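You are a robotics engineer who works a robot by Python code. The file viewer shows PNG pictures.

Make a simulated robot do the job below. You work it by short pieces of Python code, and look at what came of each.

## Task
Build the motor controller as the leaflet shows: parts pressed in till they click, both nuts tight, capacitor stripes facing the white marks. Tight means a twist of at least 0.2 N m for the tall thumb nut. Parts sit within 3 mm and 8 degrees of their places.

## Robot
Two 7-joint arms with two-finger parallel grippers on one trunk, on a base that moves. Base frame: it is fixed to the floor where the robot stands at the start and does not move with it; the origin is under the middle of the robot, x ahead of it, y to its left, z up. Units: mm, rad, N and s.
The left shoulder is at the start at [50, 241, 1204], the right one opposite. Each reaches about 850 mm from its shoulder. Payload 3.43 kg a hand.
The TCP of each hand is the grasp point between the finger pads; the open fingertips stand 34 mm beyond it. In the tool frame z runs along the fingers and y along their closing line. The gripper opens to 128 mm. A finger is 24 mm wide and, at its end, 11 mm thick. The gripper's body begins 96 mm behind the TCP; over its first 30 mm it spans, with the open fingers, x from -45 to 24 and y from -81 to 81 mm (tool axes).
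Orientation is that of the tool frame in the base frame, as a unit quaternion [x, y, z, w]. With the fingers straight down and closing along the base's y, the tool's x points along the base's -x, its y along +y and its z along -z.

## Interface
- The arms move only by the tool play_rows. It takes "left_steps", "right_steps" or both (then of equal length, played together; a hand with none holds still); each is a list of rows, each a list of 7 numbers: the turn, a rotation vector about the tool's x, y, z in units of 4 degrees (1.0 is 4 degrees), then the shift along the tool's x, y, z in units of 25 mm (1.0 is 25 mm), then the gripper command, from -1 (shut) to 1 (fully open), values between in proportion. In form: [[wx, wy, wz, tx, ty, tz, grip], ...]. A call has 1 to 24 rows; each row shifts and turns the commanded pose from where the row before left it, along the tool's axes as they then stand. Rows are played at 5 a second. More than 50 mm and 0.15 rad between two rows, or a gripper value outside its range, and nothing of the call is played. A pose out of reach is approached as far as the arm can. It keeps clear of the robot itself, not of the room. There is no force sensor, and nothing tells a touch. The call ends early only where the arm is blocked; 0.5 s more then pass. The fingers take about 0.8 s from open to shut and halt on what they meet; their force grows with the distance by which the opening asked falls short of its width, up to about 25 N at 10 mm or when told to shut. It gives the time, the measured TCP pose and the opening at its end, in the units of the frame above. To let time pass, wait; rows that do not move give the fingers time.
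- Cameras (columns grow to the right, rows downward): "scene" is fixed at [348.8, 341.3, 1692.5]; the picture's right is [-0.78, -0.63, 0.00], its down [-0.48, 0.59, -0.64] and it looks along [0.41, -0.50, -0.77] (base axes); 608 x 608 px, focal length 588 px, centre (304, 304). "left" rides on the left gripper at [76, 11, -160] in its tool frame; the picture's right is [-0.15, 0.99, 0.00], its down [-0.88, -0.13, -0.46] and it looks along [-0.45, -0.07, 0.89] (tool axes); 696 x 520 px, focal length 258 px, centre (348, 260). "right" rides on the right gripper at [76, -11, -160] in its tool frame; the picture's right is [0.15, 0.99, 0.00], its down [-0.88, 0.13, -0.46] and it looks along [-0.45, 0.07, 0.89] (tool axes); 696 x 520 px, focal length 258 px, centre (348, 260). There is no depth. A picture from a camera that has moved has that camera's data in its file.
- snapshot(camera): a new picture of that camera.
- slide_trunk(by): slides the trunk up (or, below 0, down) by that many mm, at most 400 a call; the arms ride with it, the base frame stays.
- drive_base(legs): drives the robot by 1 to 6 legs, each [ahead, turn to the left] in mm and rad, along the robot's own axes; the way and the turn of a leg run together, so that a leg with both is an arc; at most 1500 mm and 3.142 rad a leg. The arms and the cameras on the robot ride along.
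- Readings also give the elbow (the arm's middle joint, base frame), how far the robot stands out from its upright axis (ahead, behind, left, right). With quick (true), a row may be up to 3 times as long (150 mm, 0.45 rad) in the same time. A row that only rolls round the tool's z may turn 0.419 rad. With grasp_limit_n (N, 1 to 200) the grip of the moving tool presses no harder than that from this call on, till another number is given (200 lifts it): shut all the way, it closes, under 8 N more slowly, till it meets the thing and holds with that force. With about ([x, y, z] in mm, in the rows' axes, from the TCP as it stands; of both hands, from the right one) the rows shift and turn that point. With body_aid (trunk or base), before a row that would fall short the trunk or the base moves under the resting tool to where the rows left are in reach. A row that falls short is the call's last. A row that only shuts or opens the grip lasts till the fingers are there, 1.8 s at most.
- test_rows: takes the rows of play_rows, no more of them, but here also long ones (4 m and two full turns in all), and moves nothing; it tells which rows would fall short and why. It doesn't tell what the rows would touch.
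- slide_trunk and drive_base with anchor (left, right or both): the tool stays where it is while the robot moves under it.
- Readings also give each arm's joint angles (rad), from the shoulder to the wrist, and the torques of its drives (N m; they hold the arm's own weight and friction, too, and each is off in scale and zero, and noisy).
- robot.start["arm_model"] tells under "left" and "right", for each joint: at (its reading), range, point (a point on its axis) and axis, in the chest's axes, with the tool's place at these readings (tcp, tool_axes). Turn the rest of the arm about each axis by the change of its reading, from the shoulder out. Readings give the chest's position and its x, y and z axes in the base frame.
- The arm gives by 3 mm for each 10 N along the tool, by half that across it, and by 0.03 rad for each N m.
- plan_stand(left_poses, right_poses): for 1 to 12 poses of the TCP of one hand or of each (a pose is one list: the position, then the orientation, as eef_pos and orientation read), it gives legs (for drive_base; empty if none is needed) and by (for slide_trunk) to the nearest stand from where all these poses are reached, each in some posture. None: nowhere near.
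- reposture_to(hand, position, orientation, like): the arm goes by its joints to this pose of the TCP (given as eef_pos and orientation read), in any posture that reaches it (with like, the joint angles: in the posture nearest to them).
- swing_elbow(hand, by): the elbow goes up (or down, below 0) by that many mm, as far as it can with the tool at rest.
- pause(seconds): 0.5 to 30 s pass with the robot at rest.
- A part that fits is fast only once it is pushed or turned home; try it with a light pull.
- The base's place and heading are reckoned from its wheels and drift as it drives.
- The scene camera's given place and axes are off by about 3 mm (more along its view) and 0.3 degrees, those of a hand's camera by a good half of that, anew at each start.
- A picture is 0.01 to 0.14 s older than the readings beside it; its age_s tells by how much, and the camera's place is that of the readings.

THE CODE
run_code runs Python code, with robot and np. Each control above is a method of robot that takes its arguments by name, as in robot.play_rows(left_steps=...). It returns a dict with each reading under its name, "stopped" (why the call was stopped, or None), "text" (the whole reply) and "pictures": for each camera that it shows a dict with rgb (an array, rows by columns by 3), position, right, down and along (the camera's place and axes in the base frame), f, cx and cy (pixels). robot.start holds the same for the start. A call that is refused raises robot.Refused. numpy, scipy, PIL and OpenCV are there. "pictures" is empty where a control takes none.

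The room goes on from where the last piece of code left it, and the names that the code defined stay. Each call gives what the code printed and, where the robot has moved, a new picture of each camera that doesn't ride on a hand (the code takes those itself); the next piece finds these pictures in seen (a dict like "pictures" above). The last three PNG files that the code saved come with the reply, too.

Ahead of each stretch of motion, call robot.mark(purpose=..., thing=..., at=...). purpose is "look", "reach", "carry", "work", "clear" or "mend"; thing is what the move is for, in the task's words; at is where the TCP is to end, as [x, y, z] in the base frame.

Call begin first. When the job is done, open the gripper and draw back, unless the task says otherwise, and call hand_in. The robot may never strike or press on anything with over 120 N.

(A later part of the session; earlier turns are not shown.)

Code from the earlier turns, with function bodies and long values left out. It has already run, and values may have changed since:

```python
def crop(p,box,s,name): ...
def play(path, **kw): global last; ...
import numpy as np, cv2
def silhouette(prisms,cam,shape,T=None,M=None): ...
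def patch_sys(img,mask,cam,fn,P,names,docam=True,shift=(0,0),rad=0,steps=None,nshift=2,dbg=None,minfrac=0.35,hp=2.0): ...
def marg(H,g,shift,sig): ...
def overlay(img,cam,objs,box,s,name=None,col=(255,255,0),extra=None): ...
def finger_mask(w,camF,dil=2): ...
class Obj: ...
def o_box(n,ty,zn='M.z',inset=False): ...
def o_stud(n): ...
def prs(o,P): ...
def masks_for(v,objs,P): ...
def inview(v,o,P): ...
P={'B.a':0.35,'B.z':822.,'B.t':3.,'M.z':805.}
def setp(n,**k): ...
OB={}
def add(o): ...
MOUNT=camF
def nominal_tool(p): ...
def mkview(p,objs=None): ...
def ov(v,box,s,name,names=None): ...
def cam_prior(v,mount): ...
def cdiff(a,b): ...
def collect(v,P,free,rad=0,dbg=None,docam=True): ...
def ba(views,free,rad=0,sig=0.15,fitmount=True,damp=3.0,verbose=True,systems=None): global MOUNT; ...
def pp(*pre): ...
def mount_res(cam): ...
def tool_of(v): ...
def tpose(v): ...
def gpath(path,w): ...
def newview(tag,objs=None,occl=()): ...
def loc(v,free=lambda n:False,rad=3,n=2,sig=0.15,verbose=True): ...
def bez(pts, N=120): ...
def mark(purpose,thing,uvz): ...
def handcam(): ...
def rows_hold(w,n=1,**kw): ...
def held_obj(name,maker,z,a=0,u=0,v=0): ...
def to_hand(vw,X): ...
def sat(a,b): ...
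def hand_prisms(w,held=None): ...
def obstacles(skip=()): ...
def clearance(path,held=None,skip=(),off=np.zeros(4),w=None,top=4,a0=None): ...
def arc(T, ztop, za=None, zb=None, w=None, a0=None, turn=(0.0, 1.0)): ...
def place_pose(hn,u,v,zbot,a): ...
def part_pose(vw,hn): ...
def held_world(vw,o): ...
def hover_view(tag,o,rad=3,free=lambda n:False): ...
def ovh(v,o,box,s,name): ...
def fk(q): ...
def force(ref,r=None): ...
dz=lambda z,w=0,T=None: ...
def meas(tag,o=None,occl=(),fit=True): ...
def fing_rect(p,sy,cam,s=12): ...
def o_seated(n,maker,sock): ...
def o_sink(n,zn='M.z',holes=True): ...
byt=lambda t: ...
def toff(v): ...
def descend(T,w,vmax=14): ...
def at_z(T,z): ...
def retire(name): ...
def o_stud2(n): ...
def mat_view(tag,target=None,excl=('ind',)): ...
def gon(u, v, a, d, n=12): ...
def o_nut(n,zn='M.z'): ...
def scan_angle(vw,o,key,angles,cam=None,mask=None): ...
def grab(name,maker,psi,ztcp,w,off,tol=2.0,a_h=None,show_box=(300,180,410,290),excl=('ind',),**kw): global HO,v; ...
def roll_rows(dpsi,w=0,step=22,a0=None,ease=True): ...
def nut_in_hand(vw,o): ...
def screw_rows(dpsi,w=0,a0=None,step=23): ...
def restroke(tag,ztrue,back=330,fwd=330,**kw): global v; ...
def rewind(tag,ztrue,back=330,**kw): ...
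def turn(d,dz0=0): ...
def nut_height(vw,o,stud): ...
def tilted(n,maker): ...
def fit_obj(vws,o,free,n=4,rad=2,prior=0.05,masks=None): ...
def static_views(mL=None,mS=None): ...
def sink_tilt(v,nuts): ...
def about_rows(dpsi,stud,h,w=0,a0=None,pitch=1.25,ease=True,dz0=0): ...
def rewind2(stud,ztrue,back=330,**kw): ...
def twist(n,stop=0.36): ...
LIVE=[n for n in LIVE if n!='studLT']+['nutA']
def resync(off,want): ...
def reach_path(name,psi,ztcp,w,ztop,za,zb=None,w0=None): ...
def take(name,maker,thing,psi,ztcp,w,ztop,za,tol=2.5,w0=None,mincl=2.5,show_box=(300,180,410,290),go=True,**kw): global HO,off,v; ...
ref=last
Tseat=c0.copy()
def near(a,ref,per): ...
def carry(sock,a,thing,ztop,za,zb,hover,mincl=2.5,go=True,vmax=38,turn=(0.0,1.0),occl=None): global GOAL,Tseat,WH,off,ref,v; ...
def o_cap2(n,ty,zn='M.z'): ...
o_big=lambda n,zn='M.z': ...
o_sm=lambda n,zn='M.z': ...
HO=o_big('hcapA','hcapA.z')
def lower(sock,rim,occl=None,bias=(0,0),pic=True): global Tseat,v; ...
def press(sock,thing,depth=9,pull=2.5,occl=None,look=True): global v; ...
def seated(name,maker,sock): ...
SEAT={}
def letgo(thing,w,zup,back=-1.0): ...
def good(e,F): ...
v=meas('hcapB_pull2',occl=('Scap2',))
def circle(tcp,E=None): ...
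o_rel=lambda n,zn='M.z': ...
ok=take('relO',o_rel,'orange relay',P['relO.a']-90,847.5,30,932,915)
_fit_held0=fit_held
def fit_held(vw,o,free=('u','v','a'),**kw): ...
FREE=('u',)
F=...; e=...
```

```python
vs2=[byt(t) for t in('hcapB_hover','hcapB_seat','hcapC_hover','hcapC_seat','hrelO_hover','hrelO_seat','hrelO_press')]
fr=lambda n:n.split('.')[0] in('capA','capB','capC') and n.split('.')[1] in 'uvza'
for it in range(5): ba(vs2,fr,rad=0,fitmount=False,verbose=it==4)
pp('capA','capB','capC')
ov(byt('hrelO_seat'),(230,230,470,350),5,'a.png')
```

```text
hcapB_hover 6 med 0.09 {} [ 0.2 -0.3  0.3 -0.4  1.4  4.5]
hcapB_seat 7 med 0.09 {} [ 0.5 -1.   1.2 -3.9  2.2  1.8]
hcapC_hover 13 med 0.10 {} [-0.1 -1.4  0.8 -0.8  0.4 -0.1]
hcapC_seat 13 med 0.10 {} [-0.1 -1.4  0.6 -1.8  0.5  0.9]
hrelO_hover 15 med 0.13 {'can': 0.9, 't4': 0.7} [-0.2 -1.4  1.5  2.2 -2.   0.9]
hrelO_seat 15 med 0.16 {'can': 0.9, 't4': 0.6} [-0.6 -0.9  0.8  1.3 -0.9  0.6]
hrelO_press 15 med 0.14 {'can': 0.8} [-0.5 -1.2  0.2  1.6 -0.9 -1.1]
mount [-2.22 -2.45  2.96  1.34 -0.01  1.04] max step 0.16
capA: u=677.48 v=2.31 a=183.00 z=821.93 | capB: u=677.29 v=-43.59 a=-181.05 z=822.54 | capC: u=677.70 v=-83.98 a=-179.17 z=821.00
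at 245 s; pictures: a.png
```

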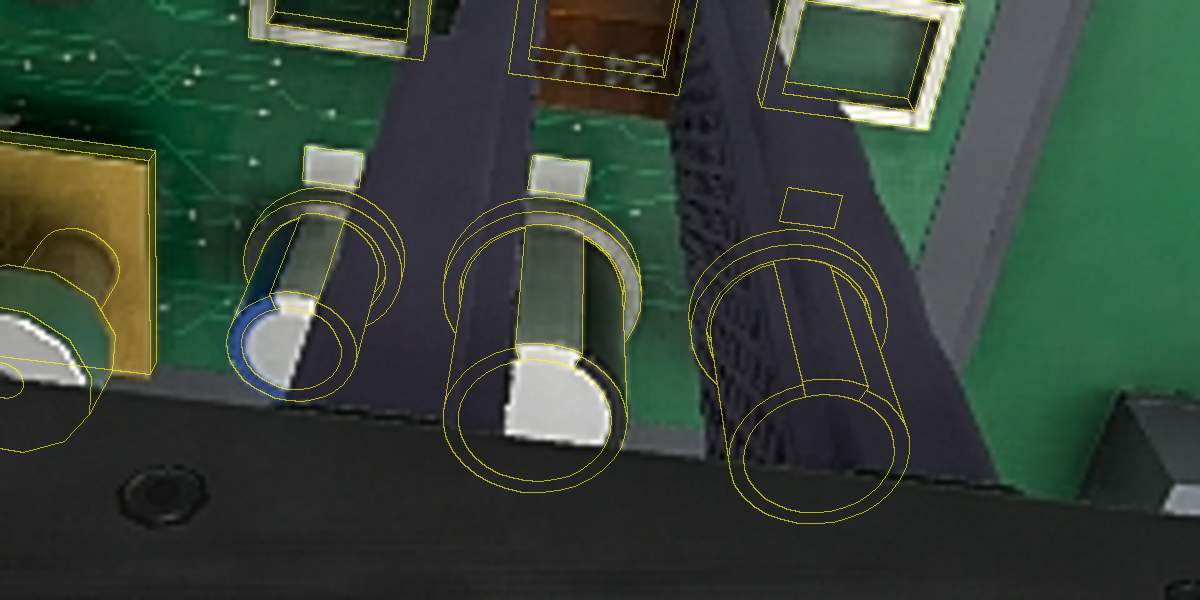

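```python
seated('relO',o_rel,'Srel2');P['relO.u']=623.0;P['relO.z']=820.6
letgo('orange relay',32,895,back=-1)
FREE=None
ok=take('relB1',o_rel,'blue relay',P['relB1.a']-90,847.5,32,912,892)
print(ok)
FREE=('u',);P['hrelB1.v']=0.;P['hrelB1.a']=90.;fit_held(v,HO)
overlay(v['img'],handcam(),[HO.fn(P)],(300,180,410,290),8,'a.png')
crop(v['p'],(300,180,410,290),8,'b.png')
```

```text
t 245.8 tcp [622.5 -40.1 864.2] psi 0.42 tilt [ 0.1  -0.13] w 32.1 elbow [ 594. -339. 1091.] chest z 1198.3 stop None
   q [1.082, 0.768, -1.323, 2.007, -1.929, 1.623, -1.614] tau [13.36, 0.78, 6.11, 0.75, -0.01, -0.19, -0.08]
clear [('relO', (4.3, 'finger', 0)), ('relB1', (5.4, 'finger', 19)), ('Srel1', (7.0, 'finger', 0)), ('Srel3', (7.5, 'finger', 0)), ('jig', (11.3, 'finger', 0)), ('Sf3', (23.3, 'finger', 0))]
t 250.3 tcp [ 571.9 -557.   847.3] psi -85.57 tilt [-0.02 -0.16] w 32.1 elbow [ 336. -526. 1267.] chest z 1201.9 stop None
   q [0.944, 2.016, -1.655, 1.702, -1.351, 0.897, -1.698] tau [-1.31, 11.15, 5.03, -1.48, -0.05, -0.26, -0.09]
relB1_pre 3 med 0.04 {} [-0.6  0.4  0.5 -0.1 -1.4  3.4]
mount [-2.22 -2.45  2.96  1.34 -0.01  1.04] max step 0.07
tool [ 571.2  -556.81  847.39  -85.47] tilt [ 0.12 -0.25] minus cmd [ 0.47  1.43 -1.61  0.5 ]
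relB1 [np.float64(570.9), np.float64(-556.97), np.float64(3.55)] moved [np.float64(0.07), np.float64(-0.23), np.float64(-0.58)] seen
in hand frame [ -0.06  -0.39 -44.01]
t 251.0 tcp [ 571.7 -556.8  847.1] psi -85.57 tilt [-0.04 -0.32] w 21.1 elbow [ 335. -521. 1271.] chest z 1201.8 stop None
   q [0.944, 2.016, -1.655, 1.703, -1.353, 0.895, -1.698] tau [-0.67, 10.68, 5.47, -1.62, 0.02, -0.12, -0.01]
tool [ 571.09 -556.55  847.21  -85.46] tilt [ 0.13 -0.25] minus cmd [ 0.37  1.69 -1.79  0.51]
held hrelB1 {'u': np.float64(0.55), 'v': np.float64(1.09), 'z': -44.23, 'a': np.float64(89.67)} sd [0.08 0.74 0.81] noise 7.5
True
held hrelB1 {'u': np.float64(0.51), 'v': 0.0, 'z': -44.23, 'a': 90.0} sd [0.07] noise 7.4
at 251 s; pictures: scene, a.png, b.png
```

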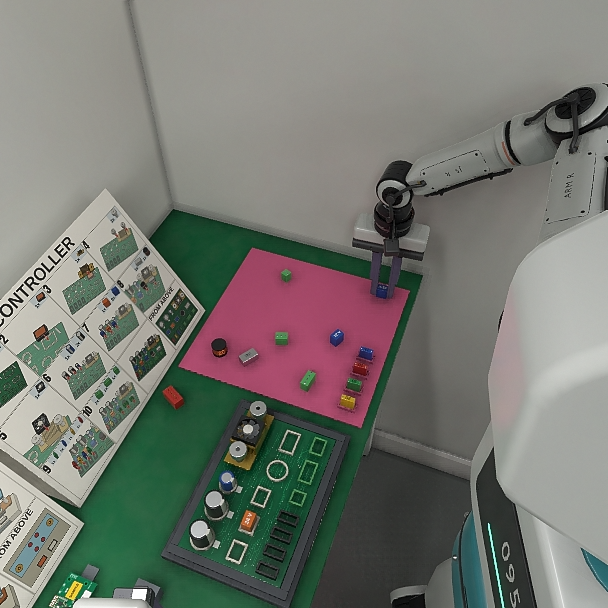

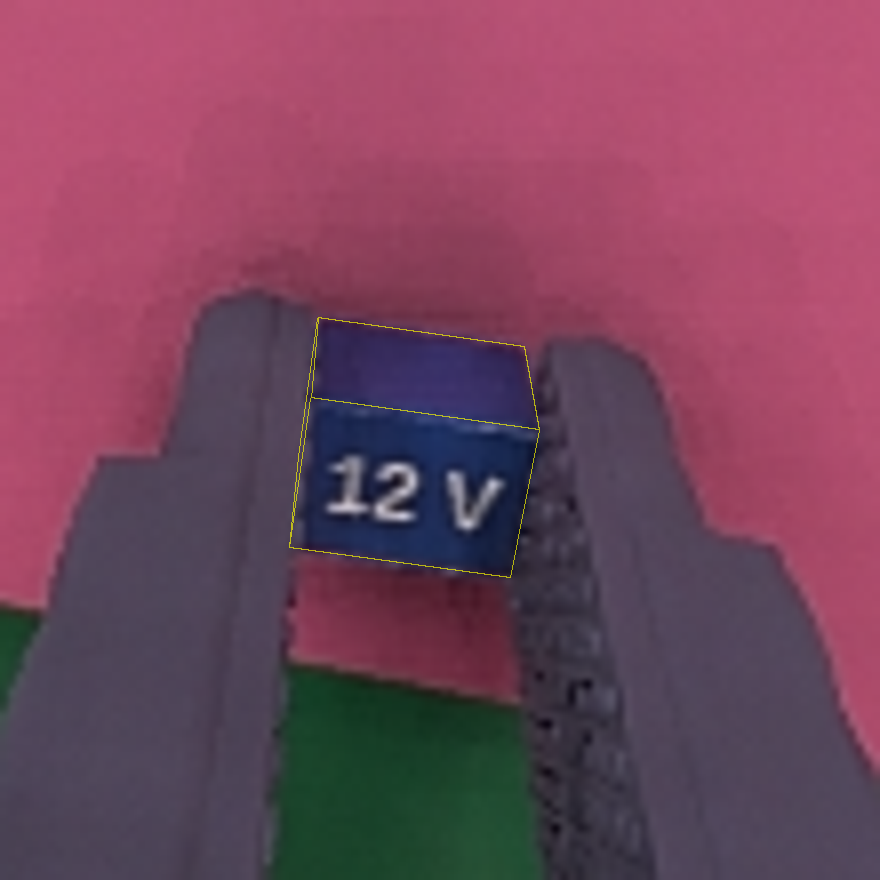

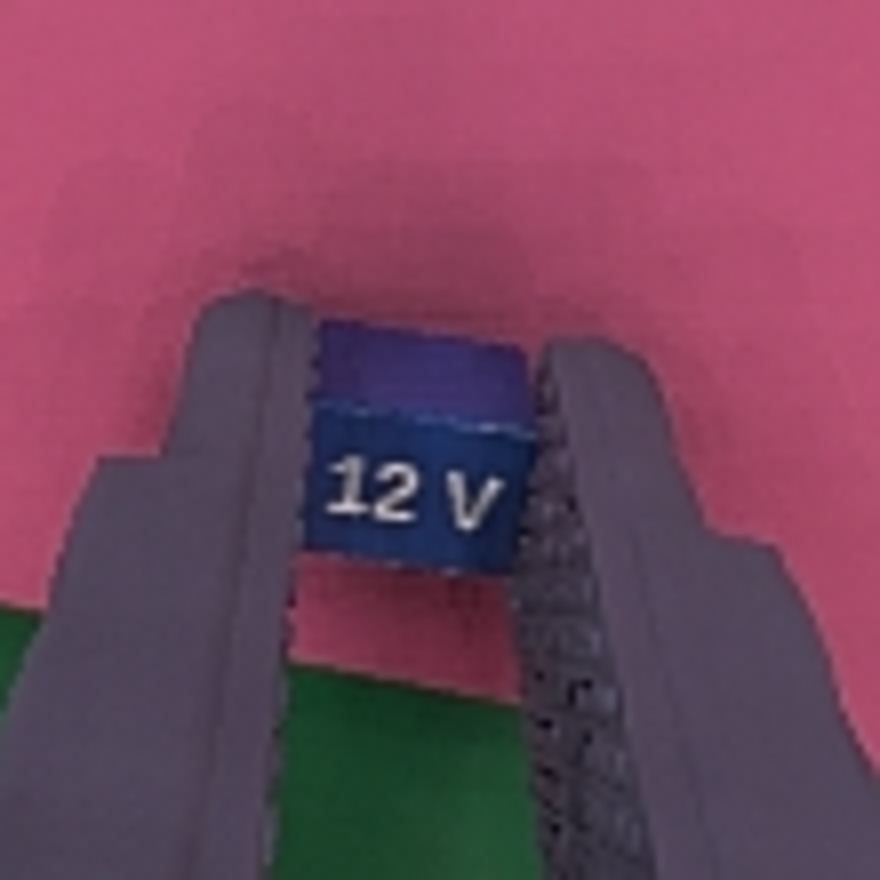

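```python
OFFB=np.array([0.,0.5,-1.4,0.2])
print(carry('Srel1',-89.6,'blue relay',915,878,897,9))
```

```text
21 rows to [ 623.1    1.4  866.5 -179.8    0. ]
clear [('Srel1', (3.7, 'held', 20)), ('jig', (8.0, 'held', 19)), ('relO', (10.7, 'finger', 19)), ('Sf2', (25.1, 'finger', 19)), ('Sf1', (25.2, 'finger', 20)), ('fan', (27.5, 'finger', 14))]
t 255.5 tcp [622.5   2.9 873.8] psi -179.70 tilt [-0.1   0.13] w 21.1 elbow [ 600. -296. 1078.] chest z 1199.7 stop None
   q [1.063, 0.62, -1.262, 1.922, -1.958, 1.703, 1.555] tau [15.6, -0.59, 6.38, 0.85, 0.0, -0.03, -0.07]
hrelB1_hover 21 med 0.22 {'nutB': 2.1} [-1.6 -1.9  1.   1.1  0.2  1.9]
mount [-2.22 -2.45  2.96  1.34 -0.01  1.03] 
tool [ 620.75    1.47  874.17 -179.61] tilt [0.16 0.18] minus cmd [-2.3   0.07 -1.36  0.19]
held hrelB1 {'u': np.float64(0.46), 'v': 0.0, 'z': -44.23, 'a': 90.0} sd [0.06] noise 5.4
part [620.41   1.61 829.94 -89.61] goal [622.54   1.9  820.9  -89.6 ]
True
at 255 s; pictures: scene, a.png, b.png
```

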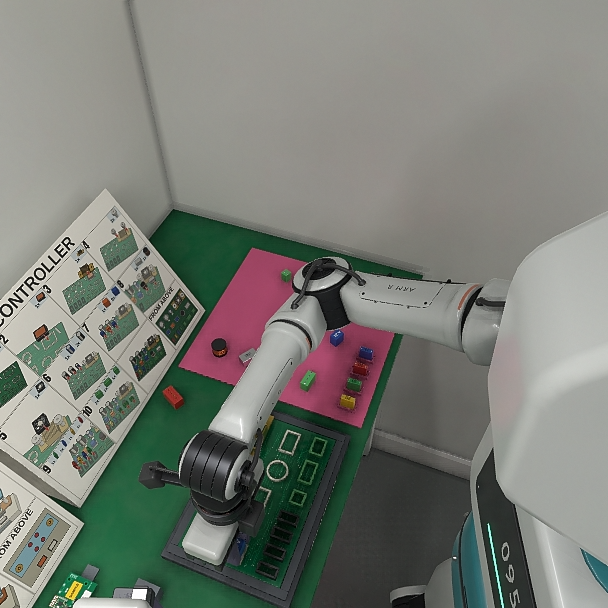

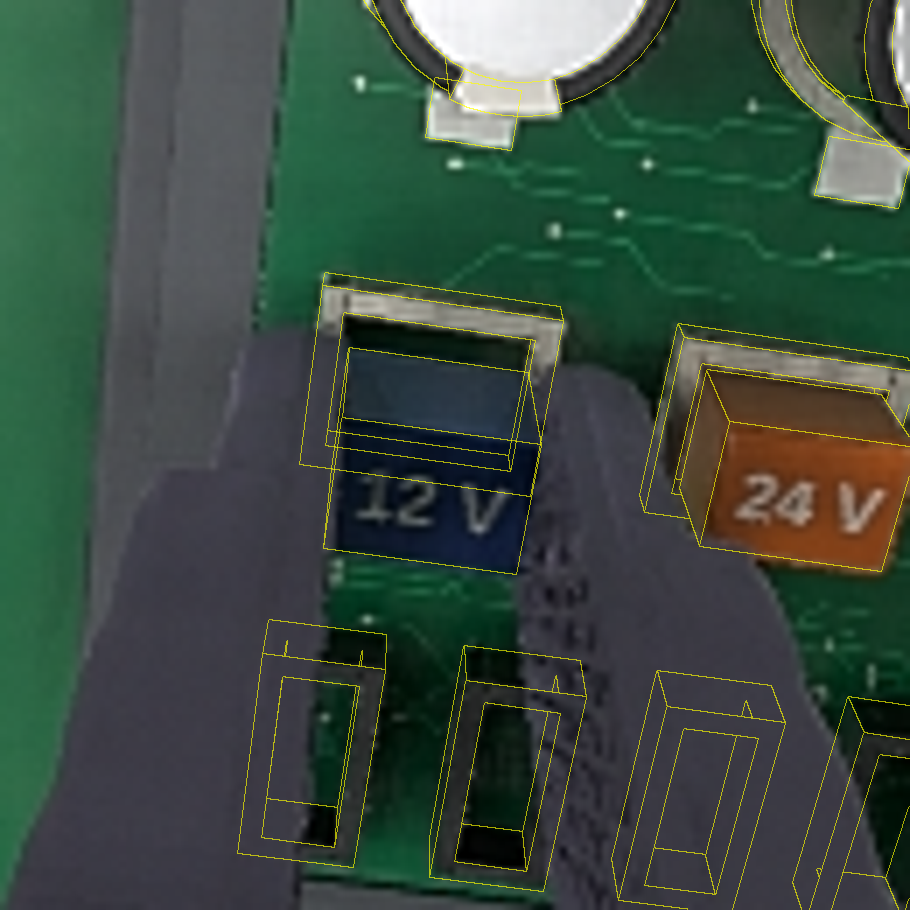

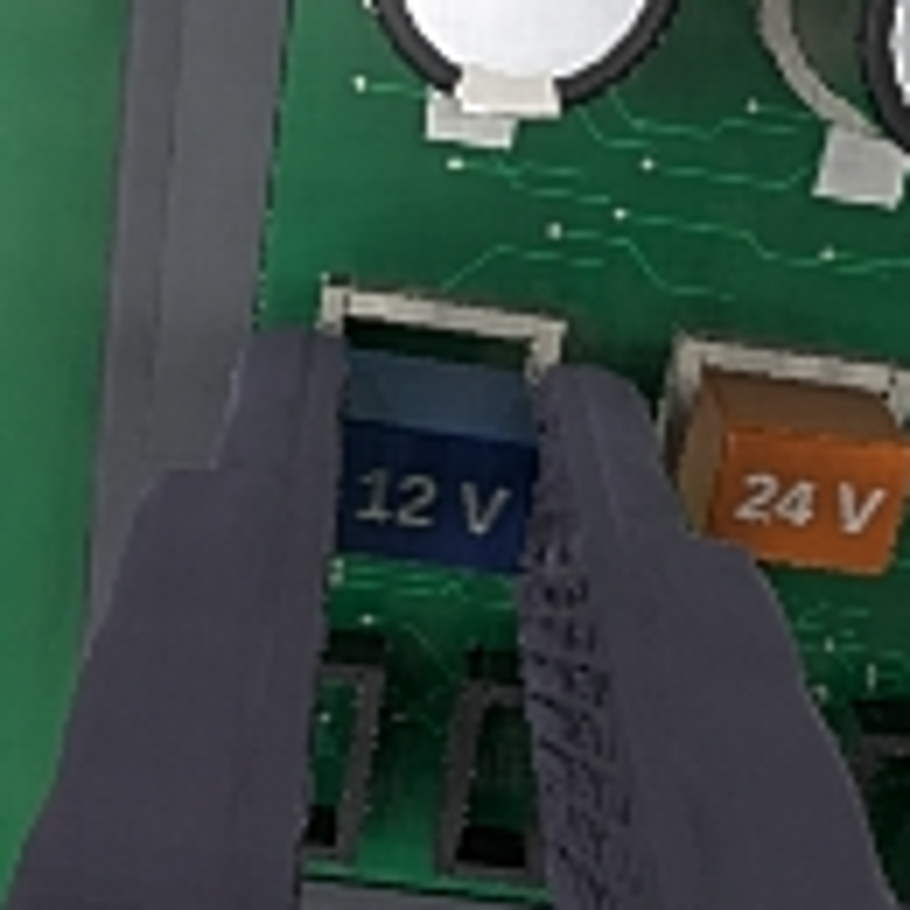

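```python
def onboard(n): return n[0]=='S' or n.startswith('mk') or n in SEAT or n in('sink','fan')
def hover_view(tag,o,rad=3,free=lambda n:False):
    v=newview(tag,[n for n in LIVE if onboard(n)],[n for n in LIVE if not onboard(n)]);held_world(v,o)
    v['mask']=v['mask']|cv2.dilate(silhouette(o.fn(P),handcam(),v['mask'].shape),np.ones((5,5),np.uint8))
    off=loc(v,free,rad=rad);return v,off
v,off=hover_view('hrelB1_hover2',HO,free=lambda n:n.split('.')[0] in('capA','capB','capC','relO') and n[-1] in 'uv')
print({k:np.round(x,2).tolist() for k,x in v['sh'].items()});pp('capA','capB','capC','relO')
print(part_pose(v,HO.name).round(2))
e,F=lower('Srel1',5,pic=False)
if good(e,F): e,F=press('Srel1','blue relay',pull=1.8)
else: ovh(v,HO,(290,170,420,300),7,'a.png');crop(v['p'],(290,170,420,300),7,'b.png')
```

```text
hrelB1_hover2 16 med 0.18 {} [-1.5 -1.6  0.7 -0.7  0.6  1. ]
mount [-2.22 -2.45  2.96  1.34 -0.01  1.03] max step 0.14
tool [ 620.73    1.51  873.91 -179.66] tilt [0.14 0.07] minus cmd [-2.32  0.11 -1.62  0.14]
{'Sind': [0.32, 0.27], 'Srel1': [0.18, 0.06], 'Srel3': [-0.02, 0.06], 'Scan': [-0.2, -0.09], 'St2': [0.06, -0.01], 'St4': [0.2, 0.1], 'St3': [0.09, 0.07], 'Sf1': [-0.05, -0.19], 'Sf2': [0.0, -0.17], 'mk2': [-0.17, -0.07], 'mk3': [-0.28, 0.02], 'capA': [-0.01, 0.07], 'capB': [0.01, -0.04], 'capC': [-0.0, 0.0], 'relO': [0.01, 0.16], 'mk1': [0.0, -0.23]}
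relO: u=622.53 v=-41.25 a=90.40 z=820.60 | capA: u=676.91 v=1.93 a=183.00 z=821.93 | capB: u=677.51 v=-43.45 a=-181.05 z=822.54 | capC: u=677.72 v=-83.61 a=-179.17 z=821.00
[620.37   1.57 829.68 -89.66]
corr [ 2.17  0.34 -8.78  0.06]
t 256.4 tcp [624.3   3.6 870.2] psi -179.58 tilt [0.04 0.23] w 21.1 elbow [ 601. -293. 1078.] chest z 1200.8 stop None
   q [1.056, 0.614, -1.265, 1.906, -1.969, 1.691, 1.543] tau [9.61, 0.15, 2.69, -0.24, -0.21, -1.19, -0.11]
force on part (U,V,Z) [  0.8   3.9 -17.1] torque [ 0.2  -0.04  0.04]
hrelB1_seat 14 med 0.15 {} [-1.2 -1.5 -0.1  1.4 -0.2 -2. ]
mount [-2.22 -2.45  2.96  1.34 -0.01  1.03] 
tool [ 622.97    2.55  869.59 -179.59] tilt [0.26 0.18] minus cmd [-2.25  0.8   3.84  0.15]
held hrelB1 {'u': np.float64(0.46), 'v': 0.0, 'z': -44.23, 'a': 90.0} sd [0.12] noise 10.0
  part [622.71   2.68 825.36 -89.59]
  minus goal [0.17 0.78 4.46 0.01]
at 256 s; pictures: scene, a.png, b.png
```

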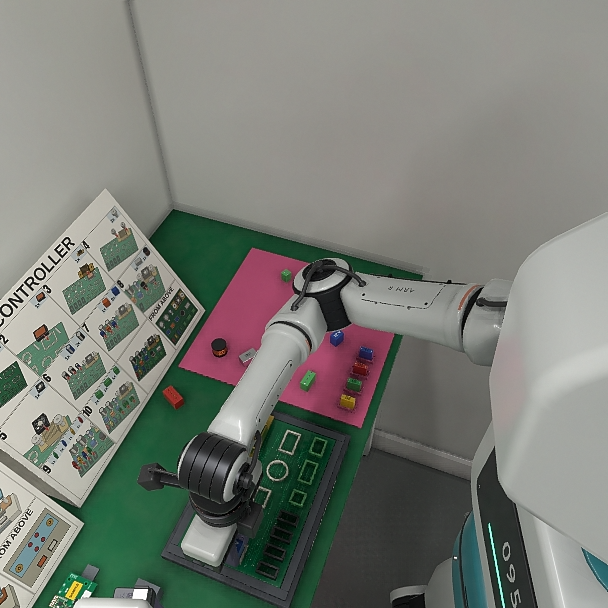

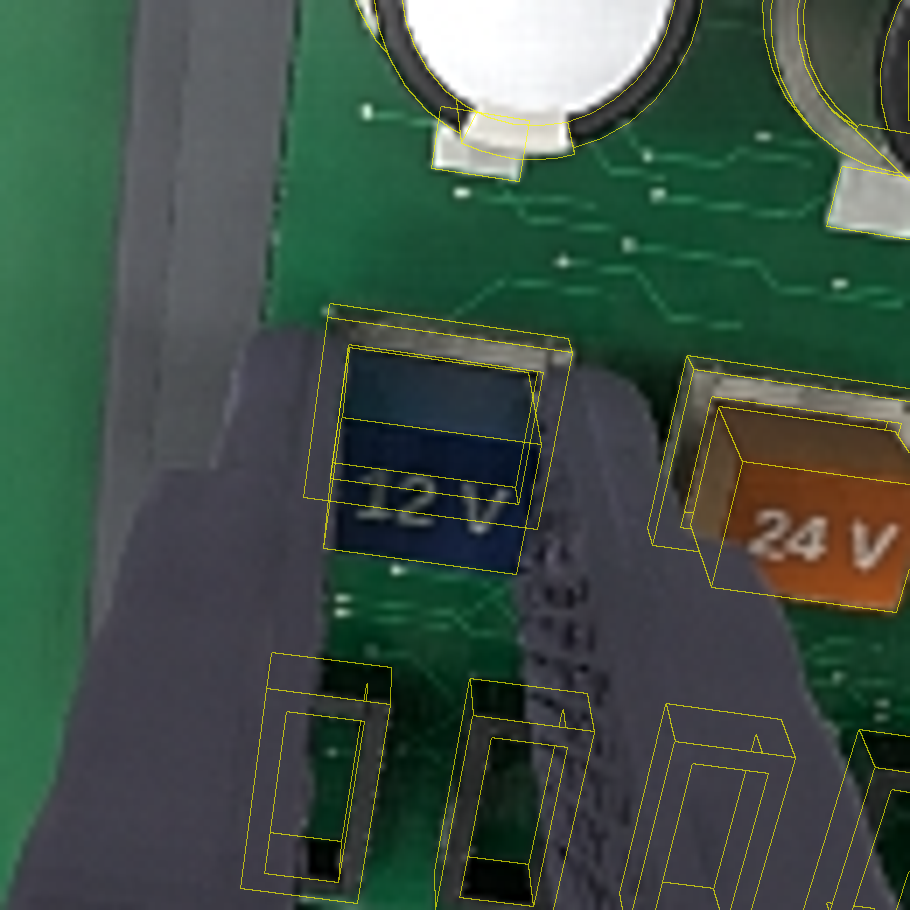

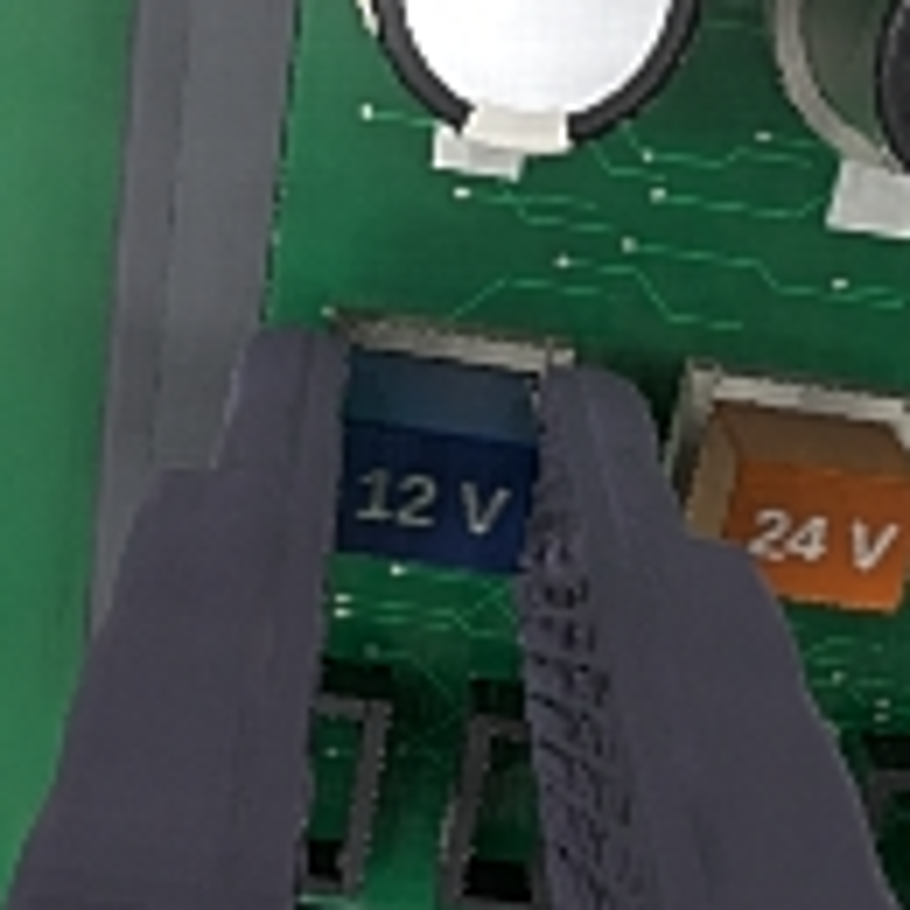

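```python
mark('mend','blue relay',Tseat)
r0=dz(5.6);Tseat[1]-=0.85;Tseat[0]-=0.1
play([r0,dz(5.6),dz(3.5),dz(1),dz(-1)])
F=force(ref);v=meas('hrelB1_seat2',occl=('Srel1',))
e=part_pose(v,HO.name)-GOAL;print(e.round(2))
if good(e,F): e,F=press('Srel1','blue relay',pull=1.8)
else: ovh(v,HO,(290,170,420,300),7,'a.png');crop(v['p'],(290,170,420,300),7,'b.png')
```

```text
t 257.6 tcp [623.9   3.2 864. ] psi -179.70 tilt [ 0.1  -0.13] w 21.1 elbow [ 598. -298. 1076.] chest z 1200.4 stop None
   q [1.051, 0.616, -1.271, 1.902, -1.974, 1.686, 1.541] tau [14.79, -0.42, 6.76, 1.22, -0.33, -0.66, -0.06]
force on part (U,V,Z) [ 0.9  2.1 -1.9] torque [ 0.12 -0.09 -0.01]
hrelB1_seat2 14 med 0.14 {} [-0.8 -1.8  0.2 -1.8 -0.7  2.3]
mount [-2.22 -2.45  2.96  1.34 -0.02  1.03] 
tool [ 622.92    1.74  864.69 -179.6 ] tilt [ 0.12 -0.1 ] minus cmd [-2.2   0.85 -1.07  0.14]
held hrelB1 {'u': np.float64(1.51), 'v': 0.0, 'z': -44.23, 'a': 90.0} sd [0.08] noise 11.2
  part [621.5    1.66 820.45 -89.6 ]
[-1.04 -0.25 -0.45  0.  ]
t 258.5 tcp [623.9   3.2 863.9] psi -179.70 tilt [ 0.1  -0.13] w 21.1 elbow [ 600. -293. 1073.] chest z 1199.7 stop None
   q [1.049, 0.614, -1.271, 1.897, -1.976, 1.686, 1.538] tau [8.62, -0.07, 1.41, -0.57, -0.5, -1.28, -0.07]
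force on part (U,V,Z) [  1.2   4.5 -21.5] torque [ 0.13 -0.19  0.01]
hrelB1_press 14 med 0.17 {} [-0.9 -1.8  0.2 -1.7 -1.   2. ]
mount [-2.22 -2.45  2.96  1.34 -0.02  1.03] 
tool [ 622.89    1.75  864.66 -179.6 ] tilt [ 0.16 -0.07] minus cmd [-2.23  0.86  6.91  0.14]
held hrelB1 {'u': np.float64(0.52), 'v': 0.0, 'z': -44.23, 'a': 90.0} sd [0.1] noise 7.9
  part [622.49   1.69 820.43 -89.6 ]
t 259.4 tcp [624.    3.  864.3] psi -179.58 tilt [0.13 0.1 ] w 21.1 elbow [ 600. -295. 1073.] chest z 1198.8 stop None
   q [1.051, 0.618, -1.269, 1.906, -1.974, 1.686, 1.541] tau [16.89, 1.63, 8.52, 1.53, -0.03, -0.02, -0.11]
force on part (U,V,Z) [ 0.8 -1.6  5.6] torque [0.29 0.13 0.03]
hrelB1_pull 14 med 0.15 {} [-1.3 -1.5  0.7 -1.1 -0.8  0.5]
mount [-2.22 -2.45  2.96  1.34 -0.02  1.03] 
tool [ 622.94    1.68  864.63 -179.61] tilt [ 0.08 -0.03] minus cmd [-2.18  0.79 -3.92  0.13]
held hrelB1 {'u': np.float64(1.56), 'v': 0.0, 'z': -44.23, 'a': 90.0} sd [0.08] noise 11.1
  part [621.44   1.65 820.4  -89.61]
  minus goal [-1.11 -0.25 -0.5  -0.01]
at 259 s; pictures: scene, a.png, b.png
```

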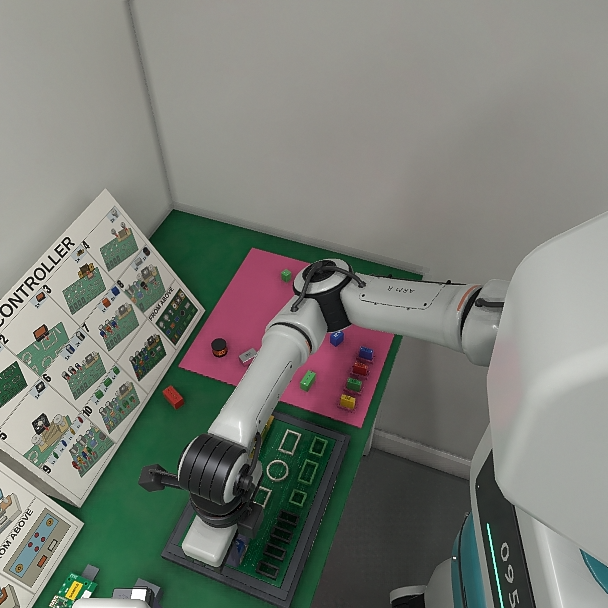

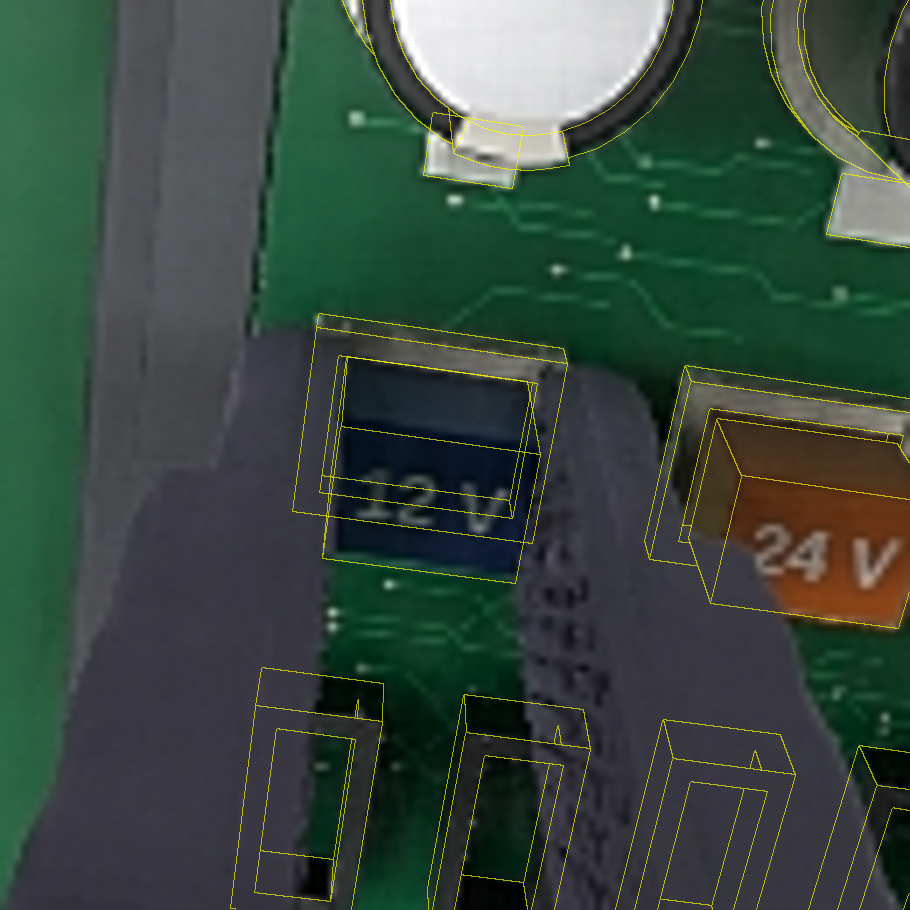

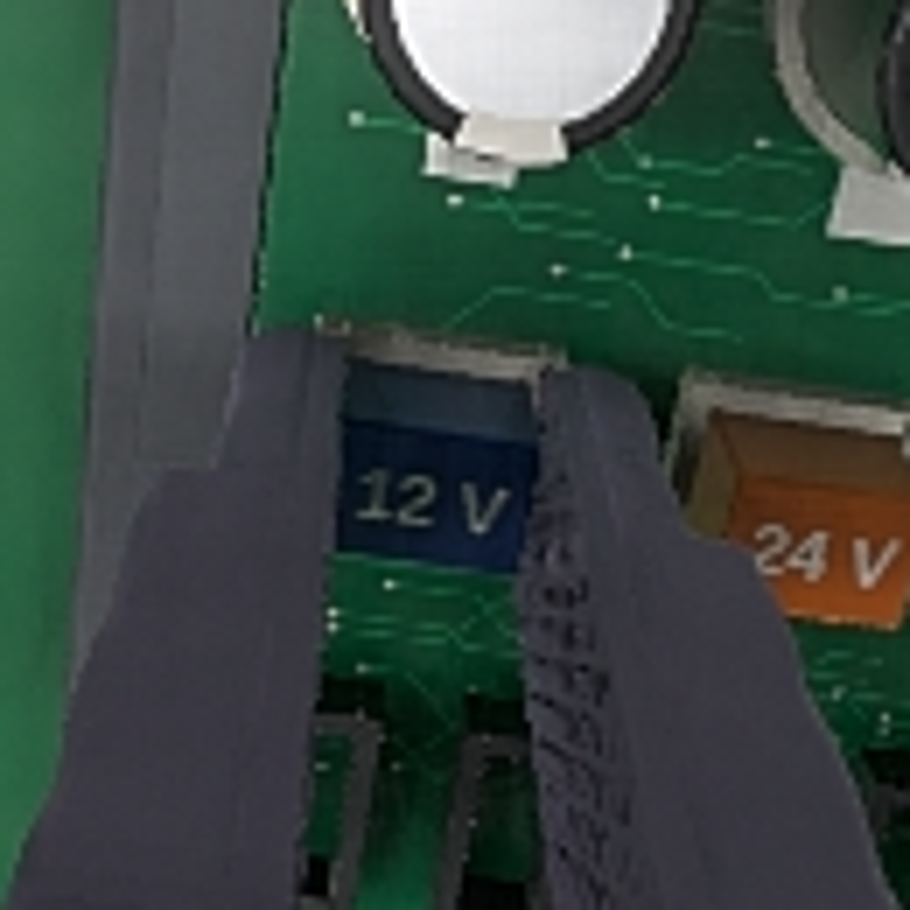

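```python
def fit_top(vw,o,sock,free=('u',),n=3):
    # fit the held part with everything at the socket's height masked out
    m=finger_mask(vw['p']['w'],MOUNT,1);M=np.zeros_like(m);pr,T=prs(OB[sock],P);silhouette(pr,vw['cam'],m.shape,T,M)
    zr=to_hand(vw,[P[sock+'.u'],P[sock+'.v'],max(p_[2] for p_ in pr)])[2]+3
    up=[(pl,max(z0,zr),z1,i) for pl,z0,z1,i in o.fn(P) if z1>zr]
    own=silhouette(up,handcam(),m.shape);full=silhouette(o.fn(P),handcam(),m.shape)
    low=cv2.dilate((full&(1-own)).astype(np.uint8),np.ones((5,5),np.uint8))
    m=m|((cv2.dilate(M,np.ones((3,3),np.uint8))|low)&(1-own))
    names=[o.name+'.'+k for k in free];old=[P[k] for k in names]
    for it in range(n):
        r=patch_sys(vw['img'],m,handcam(),o.fn,P,names,docam=False,rad=0,minfrac=0.1)
        H,g=marg(r[0],r[1],r[2],0.02);d=np.linalg.solve(H+np.eye(len(names))*0.05,g)
        for k,x in zip(names,d): P[k]+=x
    out=[P[k] for k in names]
    for k,x in zip(names,old): P[k]=x
    return np.array(out)
P['hrelB1.u']=0.46
for t in('hrelB1_hover2','hrelB1_seat','hrelB1_seat2','hrelB1_press','hrelB1_pull'): print(t,fit_top(byt(t),HO,'Srel1').round(2))
def meas(tag,o=None,occl=(),fit=True):
    o=o or HO
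    v,off=hover_view(tag,o,rad=2)
    try: print('  in hand u: top fit',fit_top(v,o,occl[0]).round(2),'kept',round(P[o.name+'.u'],2))
    except Exception as ex: print('  no top fit',ex)
    print('  part',part_pose(v,o.name).round(2));return v
seated('relB1',o_rel,'Srel1');P['relB1.z']=820.6
letgo('blue relay',30,895,back=-0.5)
FREE=None
ok=take('relB2',o_rel,'second blue relay',P['relB2.a']-180,847.5,30,912,892)
print(ok)
if ok:
    FREE=('u',);P['hrelB2.v']=0.;P['hrelB2.a']=0.;fit_held(v,HO)
    overlay(v['img'],handcam(),[HO.fn(P)],(300,180,410,290),8,'a.png')
    crop(v['p'],(300,180,410,290),8,'b.png')
```

```text
hrelB1_hover2 [0.48]
hrelB1_seat [0.49]
hrelB1_seat2 [0.46]
hrelB1_press [0.42]
hrelB1_pull [0.46]
t 260.3 tcp [625.2   1.5 865. ] psi -179.58 tilt [0.13 0.1 ] w 30.0 elbow [ 601. -296. 1072.] chest z 1199.0 stop None
   q [1.049, 0.621, -1.269, 1.904, -1.974, 1.684, 1.538] tau [14.54, 0.95, 6.25, 1.38, -0.06, -0.31, -0.11]
clear [('relB1', (3.7, 'finger', 0)), ('relO', (6.8, 'finger', 1)), ('relB2', (7.4, 'finger', 17)), ('jig', (11.1, 'finger', 0)), ('fan', (14.6, 'finger', 6)), ('nutB', (18.7, 'finger', 7))]
t 264.5 tcp [ 616.7 -414.8  846.6] psi -113.11 tilt [0. 0.] w 30.0 elbow [ 386. -522. 1244.] chest z 1199.0 stop None
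   q [0.838, 1.841, -1.396, 1.977, -1.614, 1.005, -0.649] tau [3.43, 11.27, 5.59, -0.47, 0.03, -0.15, -0.06]
relB2_pre 9 med 0.10 {} [-0.   0.3  0.1 -0.8  1.4  0.3]
mount [-2.22 -2.45  2.96  1.34 -0.02  1.03] max step 0.07
tool [ 615.94 -414.52  846.92 -113.23] tilt [-0.04 -0.08] minus cmd [-1.04  2.38 -2.08  0.17]
relB2 [np.float64(617.01), np.float64(-415.33), np.float64(66.64)] moved [np.float64(-0.07), np.float64(0.07), np.float64(-0.06)] seen
in hand frame [  0.25   1.31 -43.54]
t 265.2 tcp [ 616.8 -414.8  846.6] psi -113.11 tilt [0. 0.] w 14.9 elbow [ 386. -522. 1244.] chest z 1199.0 stop None
   q [0.838, 1.841, -1.396, 1.977, -1.614, 1.005, -0.649] tau [3.06, 10.21, 5.45, -0.89, -0.02, -0.27, -0.12]
tool [ 615.95 -414.57  846.95 -113.25] tilt [-0.1  -0.12] minus cmd [-1.03  2.34 -2.05  0.16]
held hrelB2 {'u': np.float64(0.33), 'v': np.float64(0.18), 'z': -43.97, 'a': np.float64(180.0)} sd [0.05 0.36 0.64] noise 5.2
True
held hrelB2 {'u': np.float64(0.33), 'v': 0.0, 'z': -43.97, 'a': 0.0} sd [0.05] noise 5.2
at 265 s; pictures: scene, a.png, b.png
```

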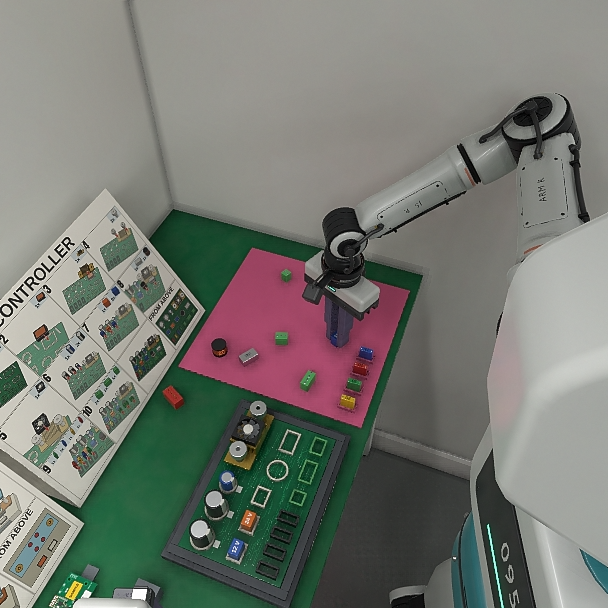

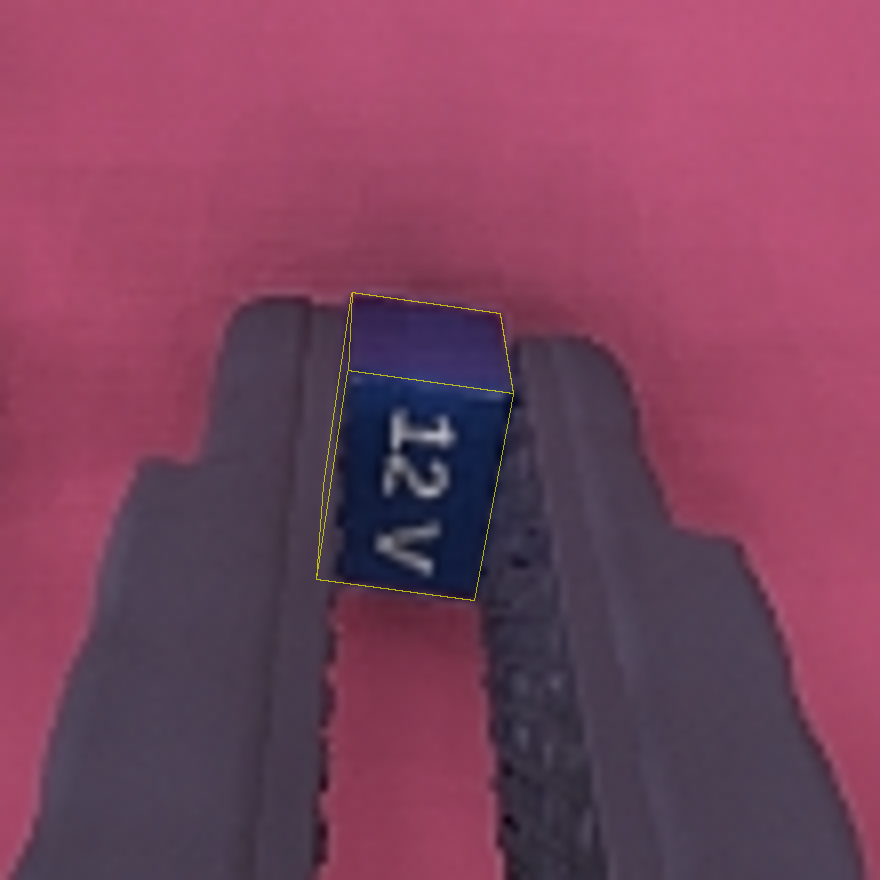

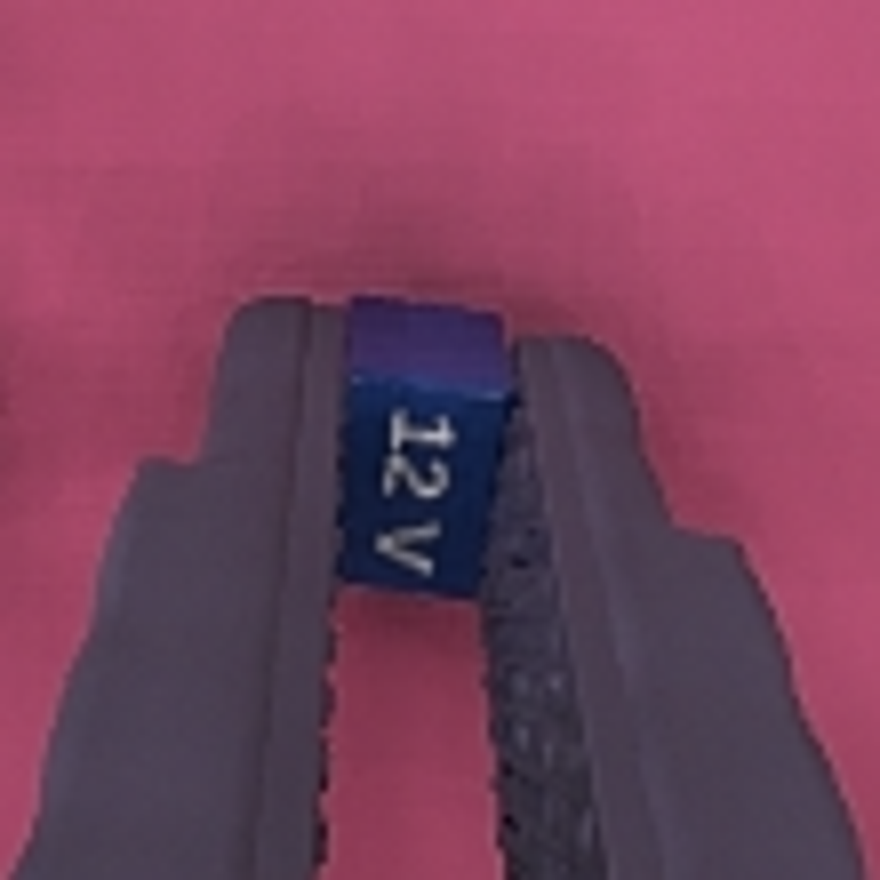

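```python
OFFB=np.array([-1.2,0.6,-1.5,0.15])
print(carry('Srel3',-89.6,'second blue relay',905,876,885,8))
```

```text
14 rows to [624.3 -84.1 866.4 -89.8   0. ]
clear [('Srel3', (2.7, 'held', 13)), ('jig', (7.0, 'held', 12)), ('fan', (15.7, 'finger', 9)), ('sink', (16.0, 'finger', 12)), ('Sf4', (18.1, 'finger', 13)), ('relO', (18.2, 'held', 12))]
t 268.5 tcp [623.  -81.7 873.1] psi -89.77 tilt [0.28 0.2 ] w 14.9 elbow [ 573. -380. 1100.] chest z 1203.5 stop None
   q [1.005, 0.908, -1.239, 2.087, -1.929, 1.623, -0.113] tau [12.89, 2.21, 5.89, 1.0, -0.09, -0.27, -0.06]
hrelB2_hover 14 med 0.15 {} [-0.9 -1.1 -0.3 -2.4 -1.   0.3]
mount [-2.22 -2.45  2.96  1.34 -0.02  1.03] 
tool [622.   -82.63 873.22 -89.71] tilt [0.33 0.17] minus cmd [-2.27  1.47 -1.15  0.04]
held hrelB2 {'u': np.float64(0.4), 'v': 0.0, 'z': -43.97, 'a': 0.0} sd [0.13] noise 8.2
part [622.25 -82.9  829.25 -89.71] goal [623.07 -83.84 820.9  -89.6 ]
True
at 268 s; pictures: scene, a.png, b.png
```

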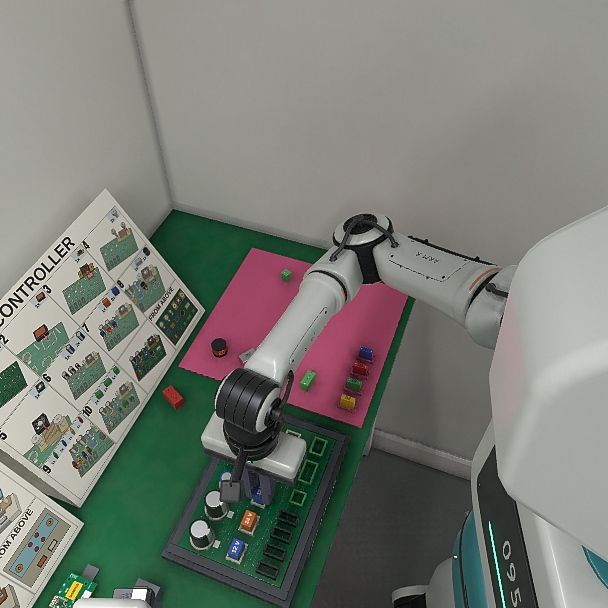

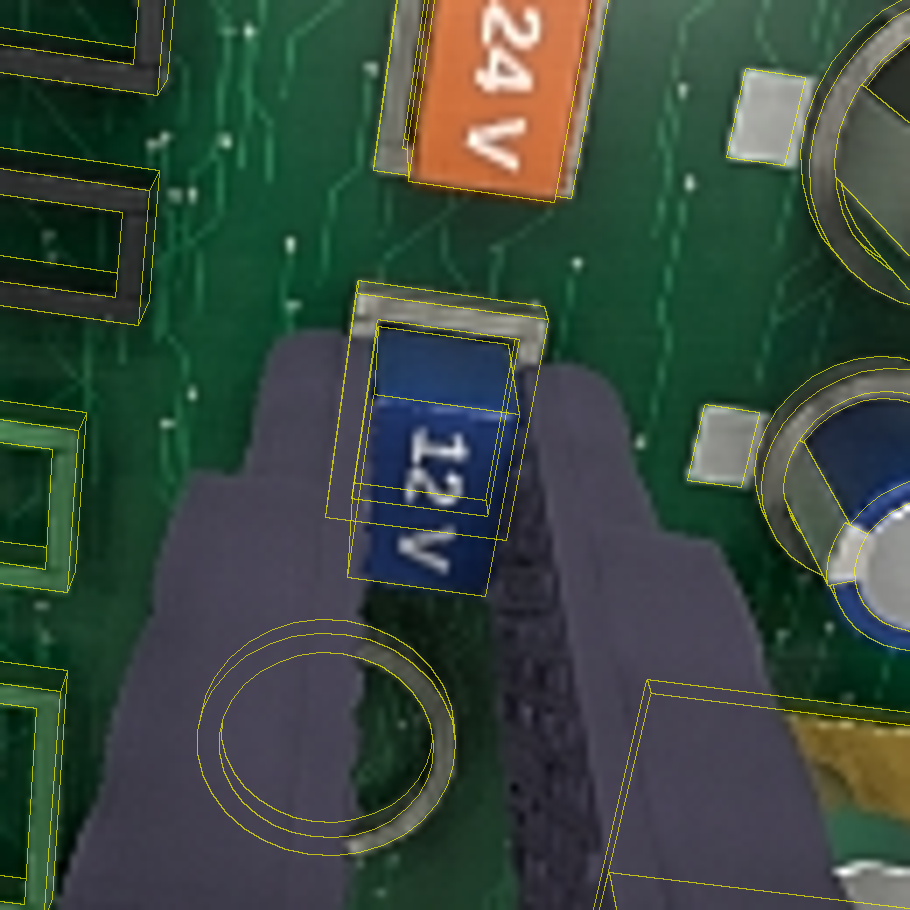

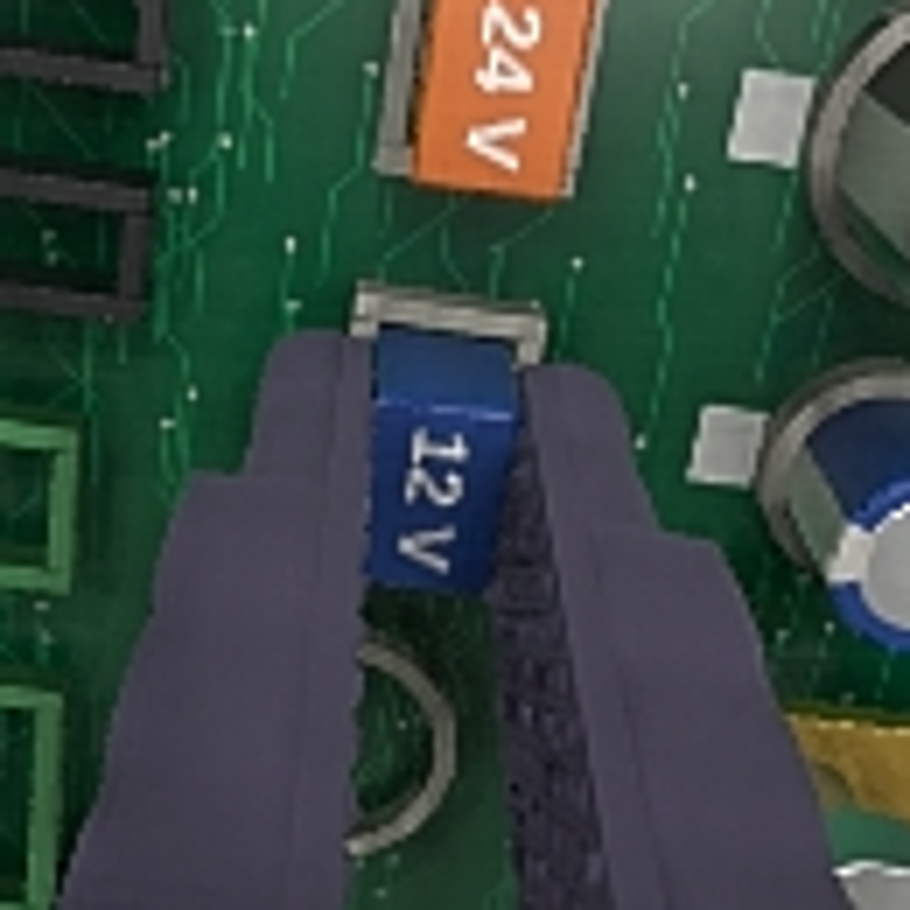

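```python
print(v['sh'].get('Srel3'))
P['hrelB2.u']=0.36
e,F=lower('Srel3',5,pic=False)
if good(e,F): e,F=press('Srel3','second blue relay',pull=2.0)
else: ovh(v,HO,(290,170,420,300),7,'a.png');crop(v['p'],(290,170,420,300),7,'b.png')
```

```text
None
corr [ 0.81 -0.97 -8.35  0.11]
t 269.8 tcp [624.3 -82.8 864.9] psi -89.61 tilt [0.18 0.14] w 14.9 elbow [ 569. -381. 1098.] chest z 1203.5 stop None
   q [0.99, 0.908, -1.248, 2.075, -1.946, 1.604, -0.124] tau [11.74, 3.79, 5.82, 0.39, -0.18, -0.22, -0.06]
force on part (U,V,Z) [ 0.9 -1.1 -2. ] torque [ 0.17  0.09 -0.01]
hrelB2_seat 14 med 0.15 {} [-1.3 -0.6 -1.  -0.6  0.5  0.4]
mount [-2.22 -2.45  2.96  1.34 -0.02  1.03] 
tool [623.03 -83.83 864.05 -89.7 ] tilt [0.11 0.04] minus cmd [-2.04  1.25 -0.97 -0.06]
  in hand u: top fit [0.49] kept 0.36
  part [623.12 -84.16 820.08 -89.7 ]
  minus goal [ 0.05 -0.32 -0.82 -0.1 ]
t 270.7 tcp [624.2 -82.6 864.8] psi -89.61 tilt [0.25 0.04] w 14.9 elbow [ 569. -378. 1096.] chest z 1204.4 stop None
   q [0.99, 0.904, -1.248, 2.07, -1.95, 1.606, -0.126] tau [5.61, 1.09, 0.29, -0.99, -0.57, -1.18, -0.09]
force on part (U,V,Z) [  1.6   3.9 -24.2] torque [-0.04 -0.19  0.04]
hrelB2_press 14 med 0.16 {} [-0.7 -1.   0.2 -1.2 -0.9 -0.9]
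mount [-2.22 -2.45  2.96  1.34 -0.02  1.03] 
tool [622.93 -83.8  863.98 -89.7 ] tilt [ 0.25 -0.01] minus cmd [-2.14  1.28  6.96 -0.06]
  in hand u: top fit [0.47] kept 0.36
  part [623.12 -84.17 820.02 -89.7 ]
t 271.6 tcp [624.1 -83.1 865.1] psi -89.61 tilt [0.02 0.16] w 14.9 elbow [ 571. -375. 1097.] chest z 1204.2 stop None
   q [0.991, 0.908, -1.246, 2.077, -1.944, 1.607, -0.124] tau [15.39, 3.31, 8.86, 1.38, 0.09, -0.03, -0.07]
force on part (U,V,Z) [ 0.2 -1.6 10. ] torque [ 0.13  0.21 -0.  ]
hrelB2_pull 14 med 0.15 {} [-0.9 -0.5 -0.1 -0.5 -2.2 -2.8]
mount [-2.22 -2.45  2.96  1.34 -0.03  1.03] 
tool [623.02 -83.8  864.05 -89.77] tilt [0.14 0.04] minus cmd [-2.05  1.28 -3.98 -0.13]
  in hand u: top fit [0.46] kept 0.36
  part [623.13 -84.14 820.08 -89.77]
  minus goal [ 0.06 -0.3  -0.83 -0.17]
at 272 s; pictures: scene, a.png, b.png
```

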